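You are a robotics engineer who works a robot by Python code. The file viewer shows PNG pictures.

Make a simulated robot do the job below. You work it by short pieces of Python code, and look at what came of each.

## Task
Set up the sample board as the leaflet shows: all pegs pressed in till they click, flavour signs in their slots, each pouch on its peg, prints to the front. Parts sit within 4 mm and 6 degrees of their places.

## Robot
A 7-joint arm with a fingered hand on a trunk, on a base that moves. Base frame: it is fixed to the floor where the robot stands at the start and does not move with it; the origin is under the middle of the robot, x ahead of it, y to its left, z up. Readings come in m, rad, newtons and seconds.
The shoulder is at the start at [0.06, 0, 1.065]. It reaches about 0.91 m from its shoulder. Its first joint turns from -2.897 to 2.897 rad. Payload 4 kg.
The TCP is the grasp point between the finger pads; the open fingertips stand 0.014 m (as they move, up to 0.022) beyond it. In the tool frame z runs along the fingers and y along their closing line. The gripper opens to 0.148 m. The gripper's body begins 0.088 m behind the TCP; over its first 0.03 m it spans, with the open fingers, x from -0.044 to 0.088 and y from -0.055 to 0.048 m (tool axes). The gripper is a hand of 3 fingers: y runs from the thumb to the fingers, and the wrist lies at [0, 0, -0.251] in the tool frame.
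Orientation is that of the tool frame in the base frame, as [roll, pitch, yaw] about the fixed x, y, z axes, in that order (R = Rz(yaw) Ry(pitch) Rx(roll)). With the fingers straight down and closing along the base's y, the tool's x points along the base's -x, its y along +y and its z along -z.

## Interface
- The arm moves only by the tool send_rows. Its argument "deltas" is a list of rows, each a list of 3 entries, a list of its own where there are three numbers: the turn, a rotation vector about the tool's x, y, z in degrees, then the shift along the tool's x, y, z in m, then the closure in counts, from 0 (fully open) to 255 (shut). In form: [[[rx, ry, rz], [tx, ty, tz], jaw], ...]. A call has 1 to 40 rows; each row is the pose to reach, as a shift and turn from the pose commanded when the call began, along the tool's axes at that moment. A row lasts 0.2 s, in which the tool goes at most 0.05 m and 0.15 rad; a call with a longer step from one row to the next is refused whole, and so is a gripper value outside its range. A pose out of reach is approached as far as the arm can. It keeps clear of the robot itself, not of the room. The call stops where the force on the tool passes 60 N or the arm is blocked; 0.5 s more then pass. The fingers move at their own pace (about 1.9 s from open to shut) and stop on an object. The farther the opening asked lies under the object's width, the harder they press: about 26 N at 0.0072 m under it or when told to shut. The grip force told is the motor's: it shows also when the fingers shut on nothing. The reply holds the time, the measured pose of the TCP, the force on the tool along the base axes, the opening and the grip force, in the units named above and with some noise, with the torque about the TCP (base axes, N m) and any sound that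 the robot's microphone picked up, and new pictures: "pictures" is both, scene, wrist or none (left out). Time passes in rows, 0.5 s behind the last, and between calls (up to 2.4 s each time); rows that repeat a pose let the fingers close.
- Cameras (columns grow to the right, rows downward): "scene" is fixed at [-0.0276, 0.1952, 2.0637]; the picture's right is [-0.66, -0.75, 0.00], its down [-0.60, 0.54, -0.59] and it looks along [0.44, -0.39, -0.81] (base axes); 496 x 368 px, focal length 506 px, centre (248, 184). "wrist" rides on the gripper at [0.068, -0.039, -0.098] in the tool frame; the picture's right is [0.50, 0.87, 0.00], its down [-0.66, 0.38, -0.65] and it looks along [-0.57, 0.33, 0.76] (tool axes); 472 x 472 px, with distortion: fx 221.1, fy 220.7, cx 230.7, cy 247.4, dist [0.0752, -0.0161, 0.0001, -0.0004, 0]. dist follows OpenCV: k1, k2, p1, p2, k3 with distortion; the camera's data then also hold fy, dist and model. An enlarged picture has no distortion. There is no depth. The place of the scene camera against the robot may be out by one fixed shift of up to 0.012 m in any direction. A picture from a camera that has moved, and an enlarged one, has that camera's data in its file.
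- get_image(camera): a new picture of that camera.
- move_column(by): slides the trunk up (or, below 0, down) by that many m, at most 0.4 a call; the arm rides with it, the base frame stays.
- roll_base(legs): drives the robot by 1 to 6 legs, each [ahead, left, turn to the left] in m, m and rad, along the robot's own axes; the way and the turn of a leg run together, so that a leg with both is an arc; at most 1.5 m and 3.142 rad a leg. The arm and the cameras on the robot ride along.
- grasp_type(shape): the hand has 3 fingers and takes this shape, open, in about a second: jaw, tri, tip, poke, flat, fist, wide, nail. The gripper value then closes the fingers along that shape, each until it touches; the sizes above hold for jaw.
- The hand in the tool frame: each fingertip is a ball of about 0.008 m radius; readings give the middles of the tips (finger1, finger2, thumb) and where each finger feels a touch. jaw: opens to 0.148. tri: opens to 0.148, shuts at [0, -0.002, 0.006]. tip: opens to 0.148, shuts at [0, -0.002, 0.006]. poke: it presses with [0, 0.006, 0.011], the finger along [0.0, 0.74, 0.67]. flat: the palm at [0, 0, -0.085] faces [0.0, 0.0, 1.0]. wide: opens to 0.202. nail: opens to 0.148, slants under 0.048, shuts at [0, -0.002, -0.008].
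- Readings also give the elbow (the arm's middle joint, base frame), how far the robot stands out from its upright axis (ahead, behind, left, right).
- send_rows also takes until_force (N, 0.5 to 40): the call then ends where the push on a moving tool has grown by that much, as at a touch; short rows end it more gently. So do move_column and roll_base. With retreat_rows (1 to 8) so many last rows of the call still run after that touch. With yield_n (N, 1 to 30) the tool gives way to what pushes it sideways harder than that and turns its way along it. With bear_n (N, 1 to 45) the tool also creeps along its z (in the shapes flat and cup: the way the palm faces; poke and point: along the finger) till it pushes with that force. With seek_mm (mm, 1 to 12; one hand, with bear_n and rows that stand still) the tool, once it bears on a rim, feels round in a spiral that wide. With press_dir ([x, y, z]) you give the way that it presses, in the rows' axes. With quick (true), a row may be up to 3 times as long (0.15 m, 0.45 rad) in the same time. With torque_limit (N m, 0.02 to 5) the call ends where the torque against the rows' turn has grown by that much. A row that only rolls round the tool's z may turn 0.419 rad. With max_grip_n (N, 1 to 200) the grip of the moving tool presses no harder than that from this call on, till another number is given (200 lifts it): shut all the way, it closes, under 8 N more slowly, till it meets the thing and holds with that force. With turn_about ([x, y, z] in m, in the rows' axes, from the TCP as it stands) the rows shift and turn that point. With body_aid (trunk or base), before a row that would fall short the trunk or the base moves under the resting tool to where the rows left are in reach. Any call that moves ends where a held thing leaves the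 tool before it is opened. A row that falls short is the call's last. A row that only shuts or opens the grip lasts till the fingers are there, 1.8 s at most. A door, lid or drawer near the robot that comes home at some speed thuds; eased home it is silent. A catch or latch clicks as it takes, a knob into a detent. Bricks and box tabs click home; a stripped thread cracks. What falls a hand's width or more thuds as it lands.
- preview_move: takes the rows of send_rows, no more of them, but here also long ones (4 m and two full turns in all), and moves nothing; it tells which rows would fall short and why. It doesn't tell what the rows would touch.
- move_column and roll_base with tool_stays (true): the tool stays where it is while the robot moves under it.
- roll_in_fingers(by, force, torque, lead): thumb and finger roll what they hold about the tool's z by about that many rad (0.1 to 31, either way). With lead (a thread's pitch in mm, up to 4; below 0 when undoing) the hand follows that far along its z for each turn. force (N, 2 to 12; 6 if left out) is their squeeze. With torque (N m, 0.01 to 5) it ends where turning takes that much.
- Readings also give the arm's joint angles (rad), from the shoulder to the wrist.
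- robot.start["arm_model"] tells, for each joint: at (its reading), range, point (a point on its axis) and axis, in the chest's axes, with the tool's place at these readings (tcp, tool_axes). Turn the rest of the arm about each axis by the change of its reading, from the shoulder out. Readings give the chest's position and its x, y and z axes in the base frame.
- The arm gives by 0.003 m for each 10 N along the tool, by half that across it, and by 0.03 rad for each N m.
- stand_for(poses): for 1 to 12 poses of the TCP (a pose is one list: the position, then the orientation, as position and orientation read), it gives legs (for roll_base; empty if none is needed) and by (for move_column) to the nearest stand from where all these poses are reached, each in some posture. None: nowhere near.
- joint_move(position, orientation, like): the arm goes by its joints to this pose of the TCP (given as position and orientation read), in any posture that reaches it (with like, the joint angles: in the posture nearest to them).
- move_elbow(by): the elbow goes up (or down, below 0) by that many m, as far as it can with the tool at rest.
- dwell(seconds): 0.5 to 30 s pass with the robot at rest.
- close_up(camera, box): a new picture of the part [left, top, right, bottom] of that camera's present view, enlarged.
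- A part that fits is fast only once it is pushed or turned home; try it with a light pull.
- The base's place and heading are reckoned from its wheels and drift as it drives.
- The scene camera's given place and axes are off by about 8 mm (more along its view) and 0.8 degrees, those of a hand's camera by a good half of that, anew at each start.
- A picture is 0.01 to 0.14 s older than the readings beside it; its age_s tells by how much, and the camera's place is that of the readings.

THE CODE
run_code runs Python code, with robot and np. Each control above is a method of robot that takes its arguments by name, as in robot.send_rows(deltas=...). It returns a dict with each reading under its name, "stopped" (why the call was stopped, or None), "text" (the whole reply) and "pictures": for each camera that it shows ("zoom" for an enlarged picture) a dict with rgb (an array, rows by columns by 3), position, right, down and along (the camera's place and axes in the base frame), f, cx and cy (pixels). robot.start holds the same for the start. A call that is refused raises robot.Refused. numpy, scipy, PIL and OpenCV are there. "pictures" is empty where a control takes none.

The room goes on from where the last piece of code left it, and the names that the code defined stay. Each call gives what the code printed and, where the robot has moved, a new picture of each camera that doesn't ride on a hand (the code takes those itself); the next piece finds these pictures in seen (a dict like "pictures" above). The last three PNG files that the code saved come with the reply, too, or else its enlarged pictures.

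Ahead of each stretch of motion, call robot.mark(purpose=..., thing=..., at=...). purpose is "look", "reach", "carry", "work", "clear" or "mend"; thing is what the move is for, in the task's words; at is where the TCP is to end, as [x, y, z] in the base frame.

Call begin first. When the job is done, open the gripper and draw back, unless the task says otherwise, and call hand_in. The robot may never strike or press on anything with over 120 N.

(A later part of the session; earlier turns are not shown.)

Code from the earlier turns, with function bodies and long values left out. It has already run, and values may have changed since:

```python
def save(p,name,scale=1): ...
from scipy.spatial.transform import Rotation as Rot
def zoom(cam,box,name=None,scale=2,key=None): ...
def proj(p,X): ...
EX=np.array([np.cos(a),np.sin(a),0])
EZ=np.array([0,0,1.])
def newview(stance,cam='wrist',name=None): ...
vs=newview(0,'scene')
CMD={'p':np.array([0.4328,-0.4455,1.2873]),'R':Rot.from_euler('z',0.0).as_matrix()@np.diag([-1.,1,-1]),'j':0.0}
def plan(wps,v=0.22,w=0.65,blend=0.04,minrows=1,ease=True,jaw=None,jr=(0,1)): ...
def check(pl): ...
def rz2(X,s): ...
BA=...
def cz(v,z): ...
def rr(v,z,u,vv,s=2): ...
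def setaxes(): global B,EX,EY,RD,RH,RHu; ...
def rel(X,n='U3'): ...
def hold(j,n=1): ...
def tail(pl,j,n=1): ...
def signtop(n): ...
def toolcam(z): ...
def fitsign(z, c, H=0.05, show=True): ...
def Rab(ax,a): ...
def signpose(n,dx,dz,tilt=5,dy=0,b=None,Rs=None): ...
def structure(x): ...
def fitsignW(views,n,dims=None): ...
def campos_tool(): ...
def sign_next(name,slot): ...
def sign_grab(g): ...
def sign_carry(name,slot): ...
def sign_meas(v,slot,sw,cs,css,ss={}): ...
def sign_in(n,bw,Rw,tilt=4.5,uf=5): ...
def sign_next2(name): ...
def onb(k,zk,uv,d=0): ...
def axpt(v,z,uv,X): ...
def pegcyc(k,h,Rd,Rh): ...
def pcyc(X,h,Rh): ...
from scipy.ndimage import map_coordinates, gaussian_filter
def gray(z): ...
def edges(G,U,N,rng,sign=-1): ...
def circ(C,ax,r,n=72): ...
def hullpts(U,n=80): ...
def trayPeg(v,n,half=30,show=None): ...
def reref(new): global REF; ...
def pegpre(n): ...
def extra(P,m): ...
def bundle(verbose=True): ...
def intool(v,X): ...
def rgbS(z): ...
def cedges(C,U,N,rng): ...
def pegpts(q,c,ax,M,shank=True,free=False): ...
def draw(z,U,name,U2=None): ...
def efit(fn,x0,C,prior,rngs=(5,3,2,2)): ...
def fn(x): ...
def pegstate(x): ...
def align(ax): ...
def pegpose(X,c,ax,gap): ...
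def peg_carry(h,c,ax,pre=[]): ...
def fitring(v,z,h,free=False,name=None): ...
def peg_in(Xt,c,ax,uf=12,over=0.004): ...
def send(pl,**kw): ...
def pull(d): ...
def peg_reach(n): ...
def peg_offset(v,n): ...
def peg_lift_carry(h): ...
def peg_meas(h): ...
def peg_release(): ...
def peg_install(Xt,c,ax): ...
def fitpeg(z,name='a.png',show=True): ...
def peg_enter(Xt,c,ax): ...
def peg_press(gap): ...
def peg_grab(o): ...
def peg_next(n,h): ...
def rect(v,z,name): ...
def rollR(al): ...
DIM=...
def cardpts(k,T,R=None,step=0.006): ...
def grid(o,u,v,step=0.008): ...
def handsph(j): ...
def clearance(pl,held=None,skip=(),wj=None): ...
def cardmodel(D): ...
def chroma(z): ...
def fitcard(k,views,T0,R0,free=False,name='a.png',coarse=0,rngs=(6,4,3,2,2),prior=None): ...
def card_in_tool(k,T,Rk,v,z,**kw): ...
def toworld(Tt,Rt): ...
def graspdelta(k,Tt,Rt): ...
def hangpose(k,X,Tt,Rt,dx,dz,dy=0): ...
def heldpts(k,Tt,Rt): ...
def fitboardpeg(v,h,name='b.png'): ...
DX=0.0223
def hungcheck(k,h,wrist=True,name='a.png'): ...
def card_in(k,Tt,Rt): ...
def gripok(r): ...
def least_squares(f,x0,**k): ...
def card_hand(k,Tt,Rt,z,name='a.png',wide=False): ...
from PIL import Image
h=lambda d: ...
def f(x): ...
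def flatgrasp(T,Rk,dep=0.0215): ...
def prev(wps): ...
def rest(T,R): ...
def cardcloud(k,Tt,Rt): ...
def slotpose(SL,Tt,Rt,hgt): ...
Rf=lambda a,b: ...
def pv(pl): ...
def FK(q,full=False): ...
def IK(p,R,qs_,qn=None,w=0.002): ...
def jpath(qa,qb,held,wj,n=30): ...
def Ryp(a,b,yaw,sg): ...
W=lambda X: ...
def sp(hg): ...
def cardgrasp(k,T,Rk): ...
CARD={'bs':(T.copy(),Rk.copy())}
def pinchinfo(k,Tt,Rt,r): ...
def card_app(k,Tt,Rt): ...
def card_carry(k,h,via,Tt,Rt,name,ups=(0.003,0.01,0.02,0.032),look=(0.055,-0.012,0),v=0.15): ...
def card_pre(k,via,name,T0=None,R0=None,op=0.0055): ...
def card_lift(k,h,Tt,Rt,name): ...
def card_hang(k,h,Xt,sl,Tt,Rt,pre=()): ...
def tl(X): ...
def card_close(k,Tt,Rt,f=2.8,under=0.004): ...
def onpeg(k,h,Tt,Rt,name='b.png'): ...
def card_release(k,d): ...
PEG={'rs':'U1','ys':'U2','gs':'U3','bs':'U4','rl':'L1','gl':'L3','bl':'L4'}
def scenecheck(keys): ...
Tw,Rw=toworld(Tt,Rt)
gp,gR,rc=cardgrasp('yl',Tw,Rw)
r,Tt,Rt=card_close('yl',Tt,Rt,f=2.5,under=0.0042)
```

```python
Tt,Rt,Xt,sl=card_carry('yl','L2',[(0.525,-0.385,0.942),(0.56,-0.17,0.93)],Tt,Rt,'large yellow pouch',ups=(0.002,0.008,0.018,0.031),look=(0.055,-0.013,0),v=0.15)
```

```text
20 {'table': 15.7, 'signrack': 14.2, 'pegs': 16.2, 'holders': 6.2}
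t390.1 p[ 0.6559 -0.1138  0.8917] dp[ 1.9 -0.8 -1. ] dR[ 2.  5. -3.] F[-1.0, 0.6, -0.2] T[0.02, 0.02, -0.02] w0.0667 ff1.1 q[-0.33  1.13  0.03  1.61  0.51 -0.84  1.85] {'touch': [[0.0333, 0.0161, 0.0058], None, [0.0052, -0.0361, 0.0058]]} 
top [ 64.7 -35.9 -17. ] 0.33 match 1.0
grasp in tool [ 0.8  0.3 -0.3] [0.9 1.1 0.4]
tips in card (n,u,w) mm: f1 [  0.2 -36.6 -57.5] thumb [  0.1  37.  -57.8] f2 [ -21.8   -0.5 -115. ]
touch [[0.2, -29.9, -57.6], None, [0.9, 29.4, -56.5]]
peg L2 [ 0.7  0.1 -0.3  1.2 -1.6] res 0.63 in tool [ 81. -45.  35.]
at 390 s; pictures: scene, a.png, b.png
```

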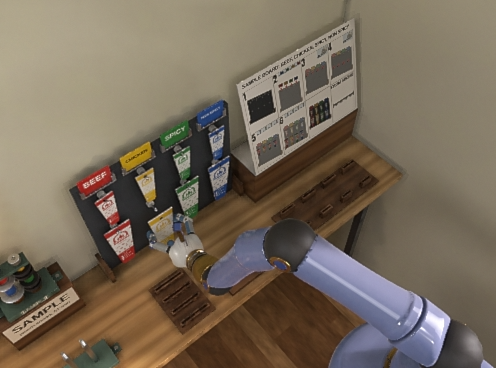

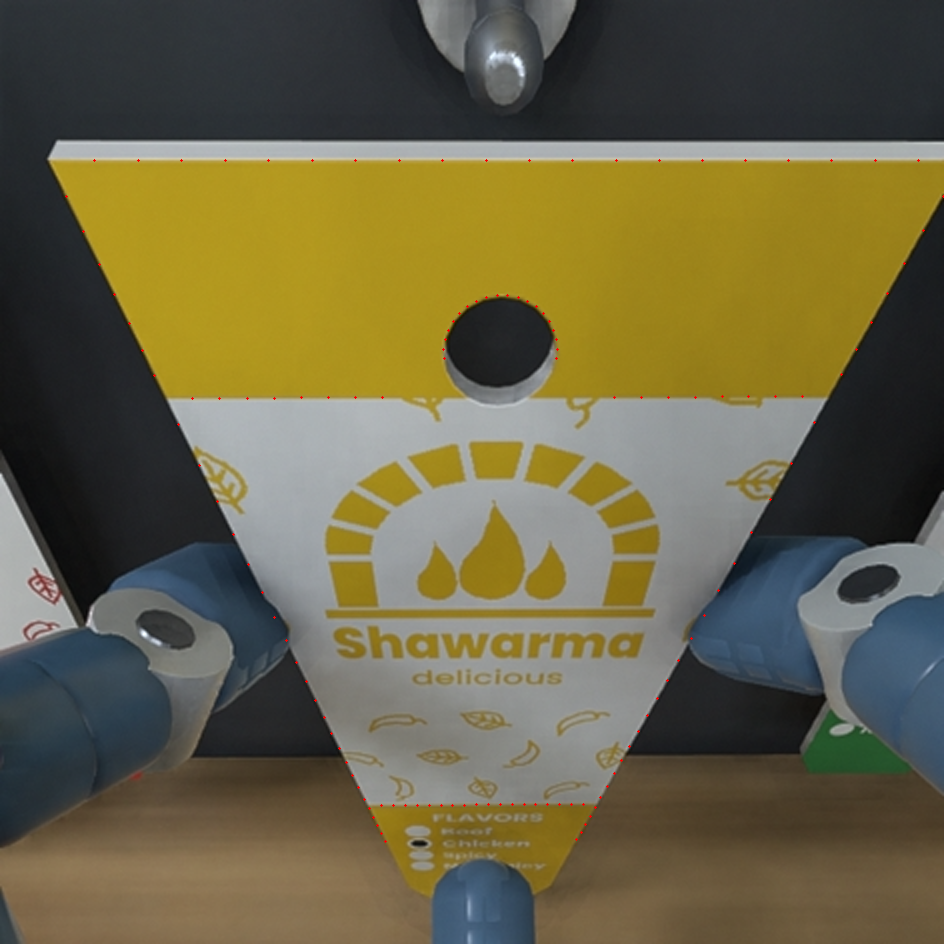

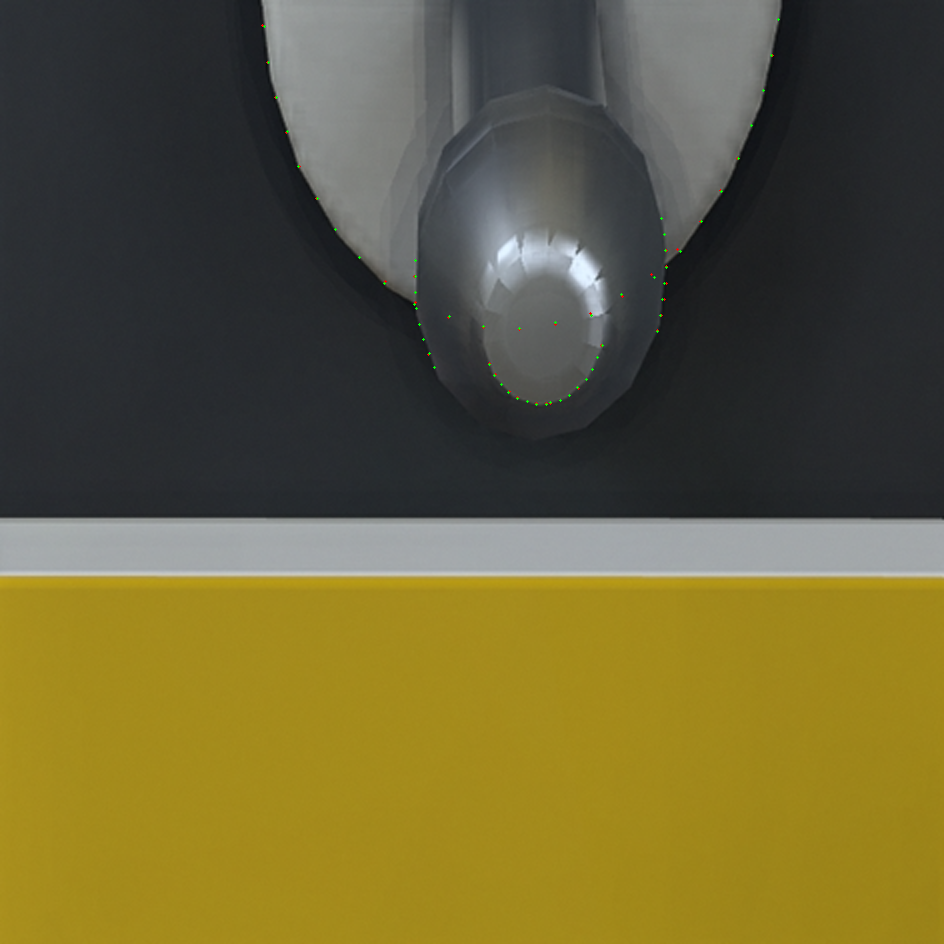

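```python
_DX=DX; DX=_DX+0.0008
try: Tt,Rt,d=card_hang('yl','L2',Xt,sl,Tt,Rt)
finally: DX=_DX
```

```text
{'board': 12.6}
t392.4 p[ 0.6843 -0.1141  0.903 ] dp[-0.2  0.2 -1. ] dR[ 4.  3. -2.] F[0.2, 0.3, -0.6] T[0.0, -0.01, -0.03] w0.0667 ff0.8 q[-0.31  1.14  0.02  1.5   0.53 -0.74  1.8 ] {'touch': [[0.0344, 0.0162, 0.0059], None, [0.004, -0.0356, 0.0058]]} 
left [ 0.1  0.1 -0.4]
top [ 64.7 -36.1 -17. ] 0.34 match 1.0
grasp in tool [ 1.   0.3 -0.2] [1.  1.2 0.2]
tips in card (n,u,w) mm: f1 [ -0.  -36.5 -57.8] thumb [  0.   37.  -57.8] f2 [ -22.1   -0.1 -115.1]
touch [[0.4, -30.4, -57.0], None, [0.4, 29.6, -57.7]]
moved in grip [0.  0.2 0.1] [-0.2 -0.1  0.1]
peg [-0.5 -0.5  2.3  1.2  9.9] hole from peg base [-23.3  -0.4  -1.7] from BA [-23.8  -1.    0.6]
at 392 s; pictures: scene, a.png, b.png
```

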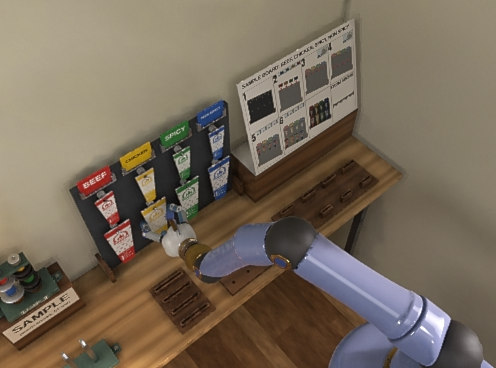

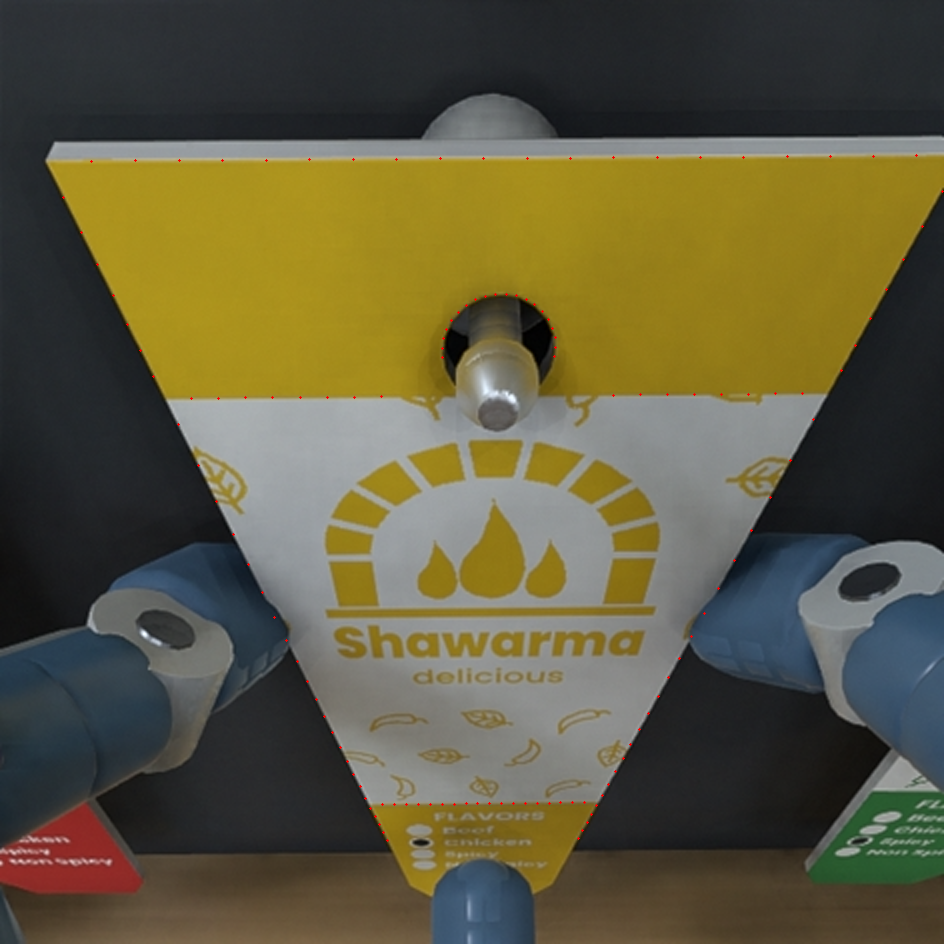

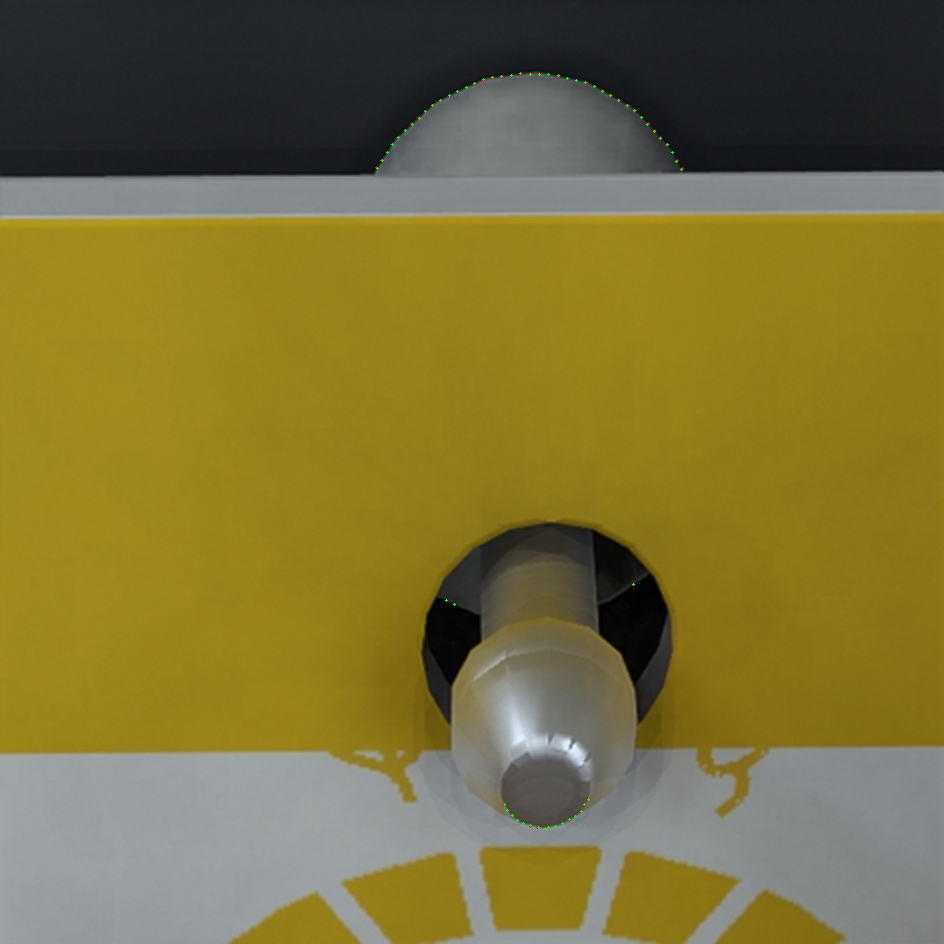

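```python
r=card_release('yl',np.array([-DX-0.0007,0,-0.0017])); T,Rk=hungcheck('yl','L2')
```

```text
t393.1 p[ 0.6854 -0.1145  0.9024] dp[ 0.3 -0.  -1.1] dR[ 4.  3. -2.] F[-0.3, -0.3, -0.7] T[0.02, -0.01, 0.0] w0.0667 ff1.0 q[-0.31  1.14  0.02  1.49  0.53 -0.74  1.8 ] {'touch': [[0.0339, 0.0171, 0.0059], None, [0.0045, -0.0358, 0.0059]]} 
t395.6 p[ 0.6339 -0.1118  0.905 ] dp[-1.2  0.8  1.5] dR[ 5.  3. -0.] F[-0.7, 0.1, -0.5] T[0.0, -0.01, 0.0] w0.0837 ff0.0 q[-0.34  1.07  0.03  1.7   0.51 -0.87  1.87] {} 
hung yl hole [-22.4  -0.9  -1.7] rot deg [ 0.2 -0.3  0.3] 0.31
at 396 s; pictures: scene, a.png
```

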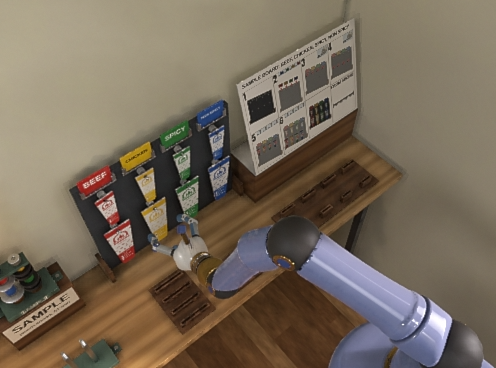

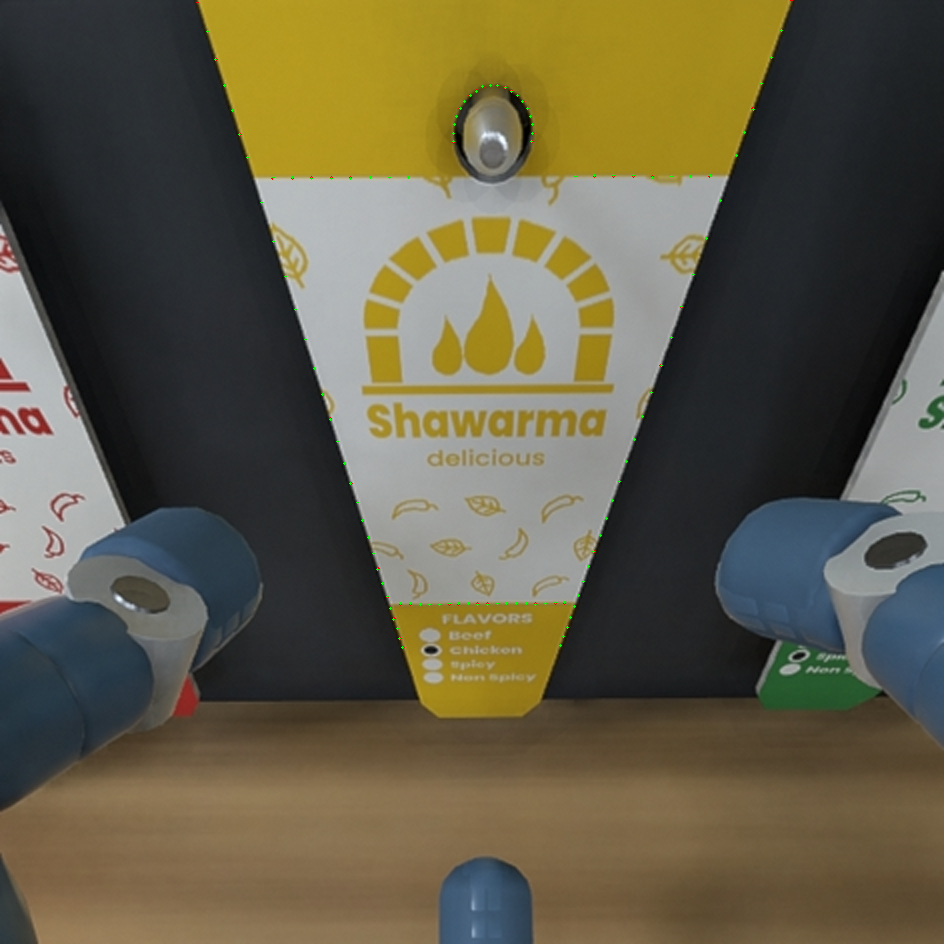

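```python
pB=np.array([0.46,-0.17,1.0]); pl=plan([(CMD['p']-EX*0.06+EZ*0.015,CMD['R']),(pB,CMD['R'])],v=0.18,blend=0.04,jaw=0); cl=clearance(pl); print(len(pl),cl); assert check(pl) and min(cl.values(),default=99)>10
robot.mark(purpose='clear',thing='sample board',at=list(map(float,pB))); r=send(pl)
PEG['yl']='L2'; scenecheck(list(PEG))
z=zoom('scene',[56,88,256,288],'s.png')
v=newview(1); save(v['pic'],'w.png',2)
```

```text
8 {}
t397.7 p[ 0.4603 -0.1683  1.0006] dp[0.3 1.7 0.6] dR[ 5.  3. -0.] F[-0.4, 0.3, -0.6] T[0.0, -0.04, 0.01] w0.1452 ff0.1 q[-0.34  0.59  0.06  2.47  0.46 -1.13  2.02] {} 
rs foot [-0.1 -0. ] hole [-20.4   1.1  -3. ] rot [-1.8 -0.5  4.2] centre error [ 2.4 -0.2  0. ] 0.4
ys foot [-0.1  0.2] hole [-21.2  -0.2  -3. ] rot [-0.  -0.8 -0.2] centre error [ 1.7 -0.2  0. ] 0.5
gs foot [-0.1 -0.4] hole [-21.4   0.2  -3. ] rot [-0.4 -1.3 -0.3] centre error [ 2.  -0.2  0. ] 0.59
bs foot [ 0.1 -0.3] hole [-21.5  -0.7  -3. ] rot [ 0.8 -0.9 -0.1] centre error [ 1.5 -0.   0. ] 0.4
rl foot [ 0.1 -0.1] hole [-21.6  -0.2  -3. ] rot [ 0.4 -0.3 -0.2] centre error [1.1 0.2 0. ] 0.35
gl foot [0.3 0.1] hole [-22.2   0.1  -3. ] rot [ 0.3 -1.  -0.7] centre error [1.3 0.5 0. ] 0.61
bl foot [ 0.4 -0.1] hole [-21.1  -0.3  -3. ] rot [ 0.8 -0.9  0.1] centre error [2.3 0.6 0. ] 0.49
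yl foot [0.1 0. ] hole [-23.4  -0.2  -3. ] rot [ 0.2 -0.5  0.4] centre error [-0.5  0.1  0. ] 0.44
at 398 s; pictures: scene, b.png, s.png, w.png
```

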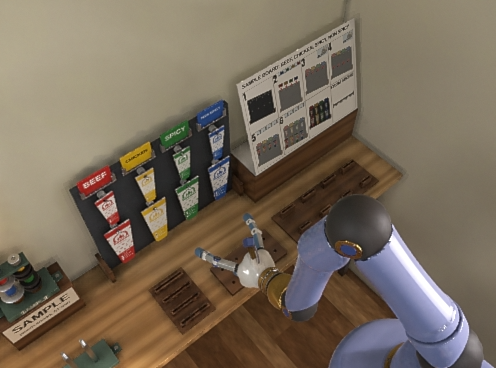

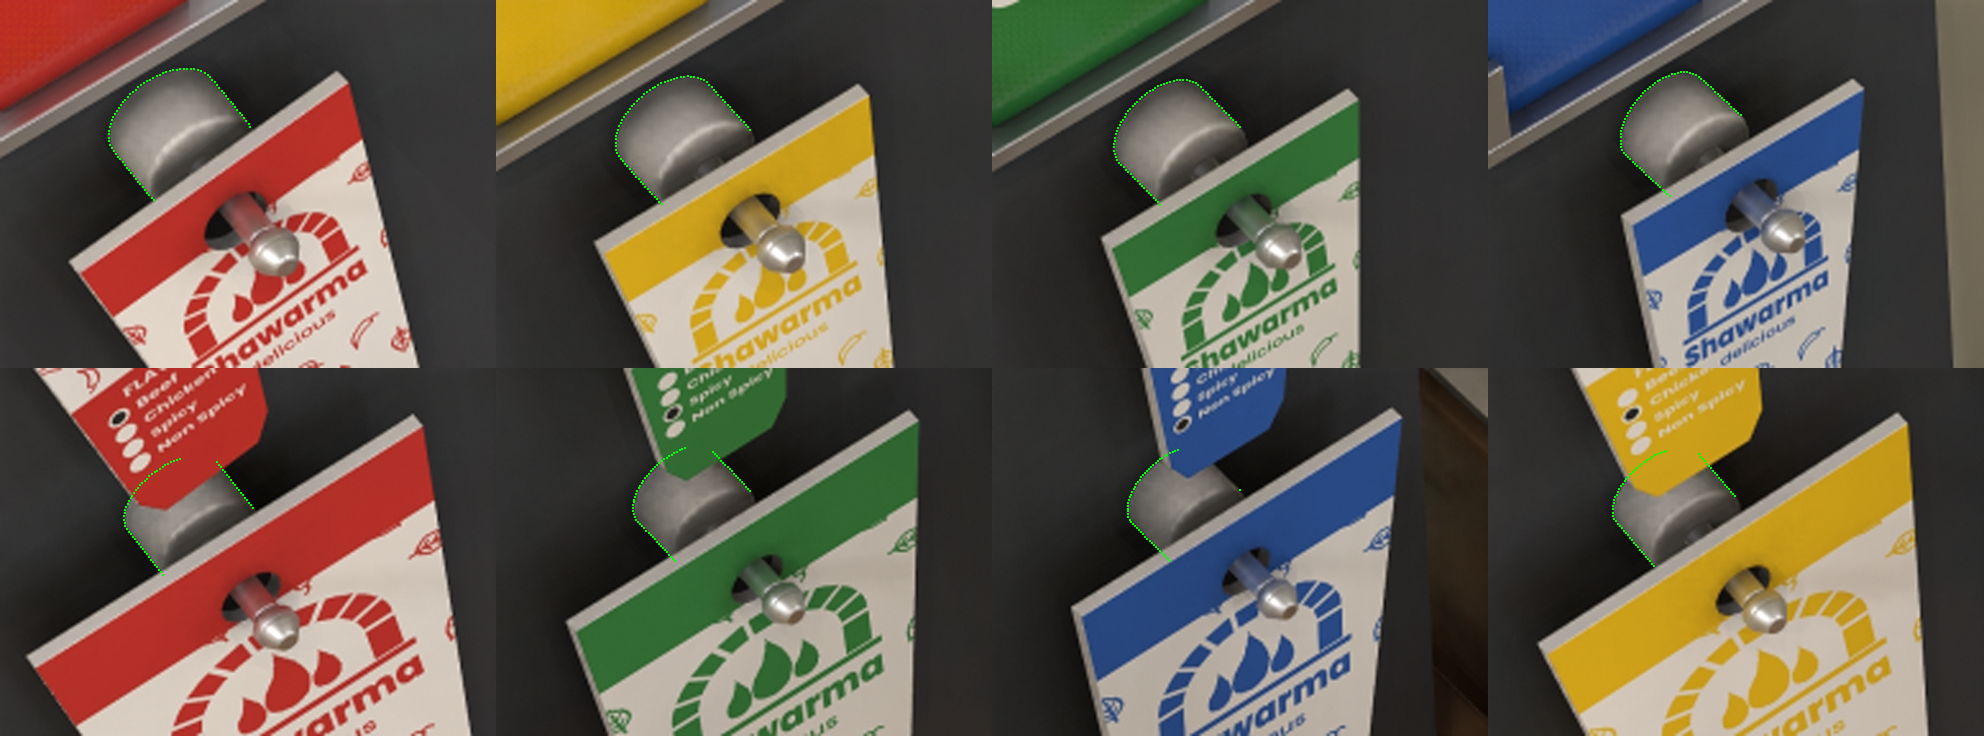

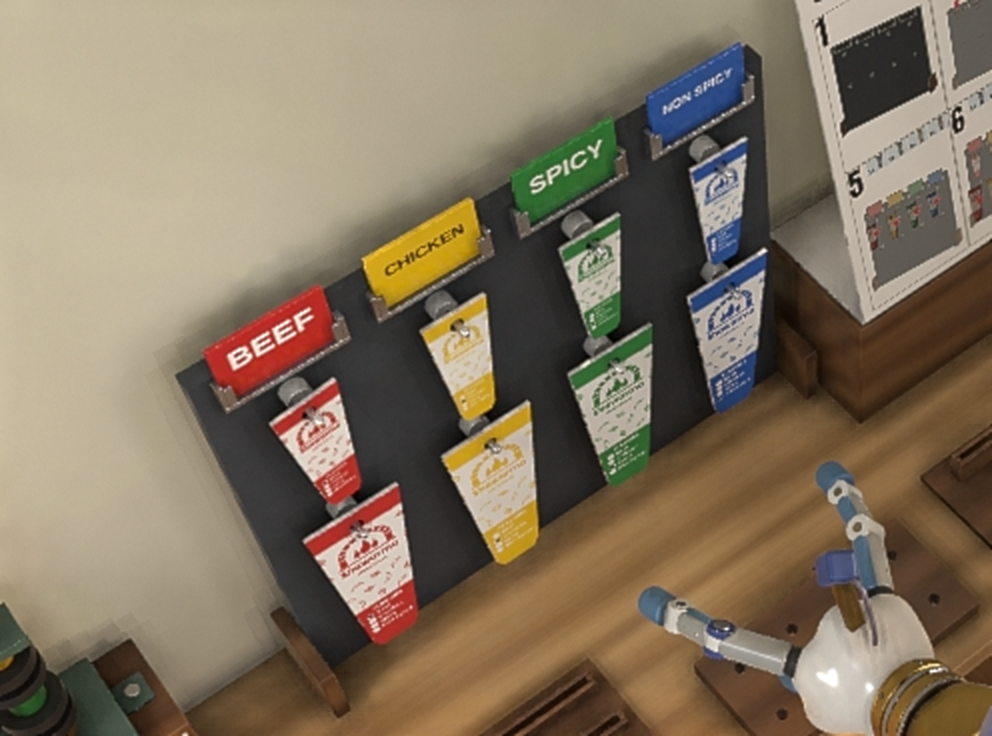

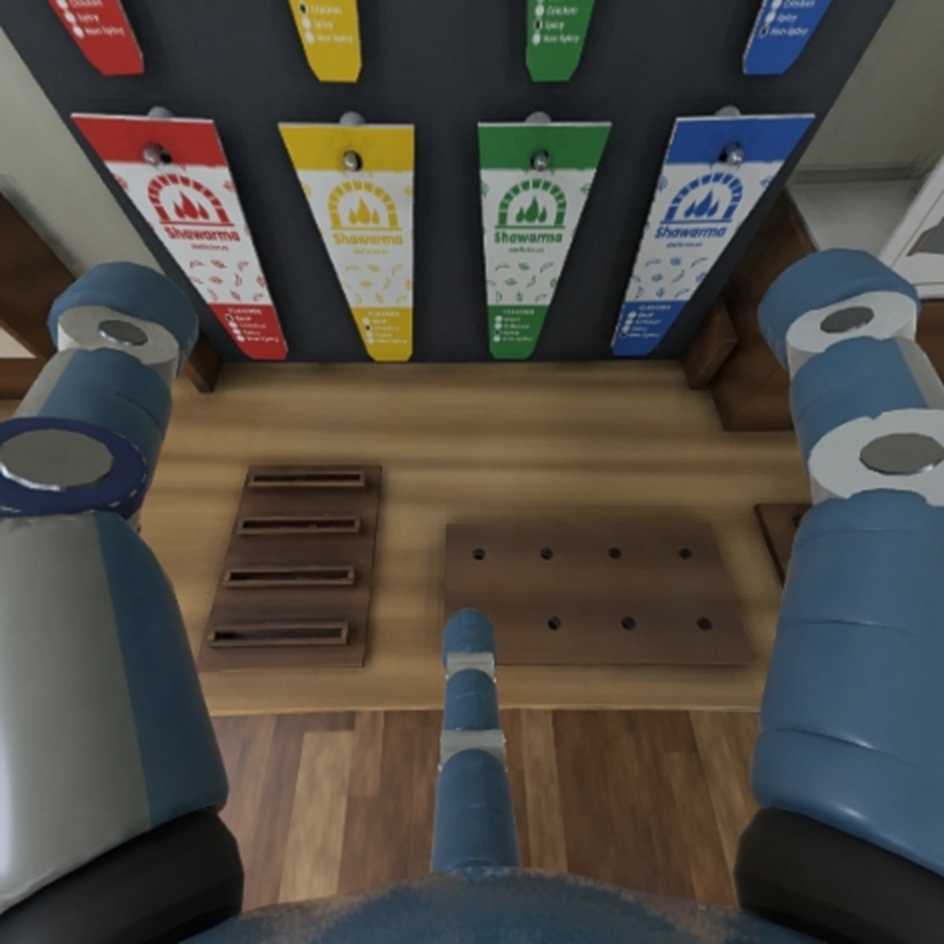

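Request:
hand_in()

```text
Handed in.
```

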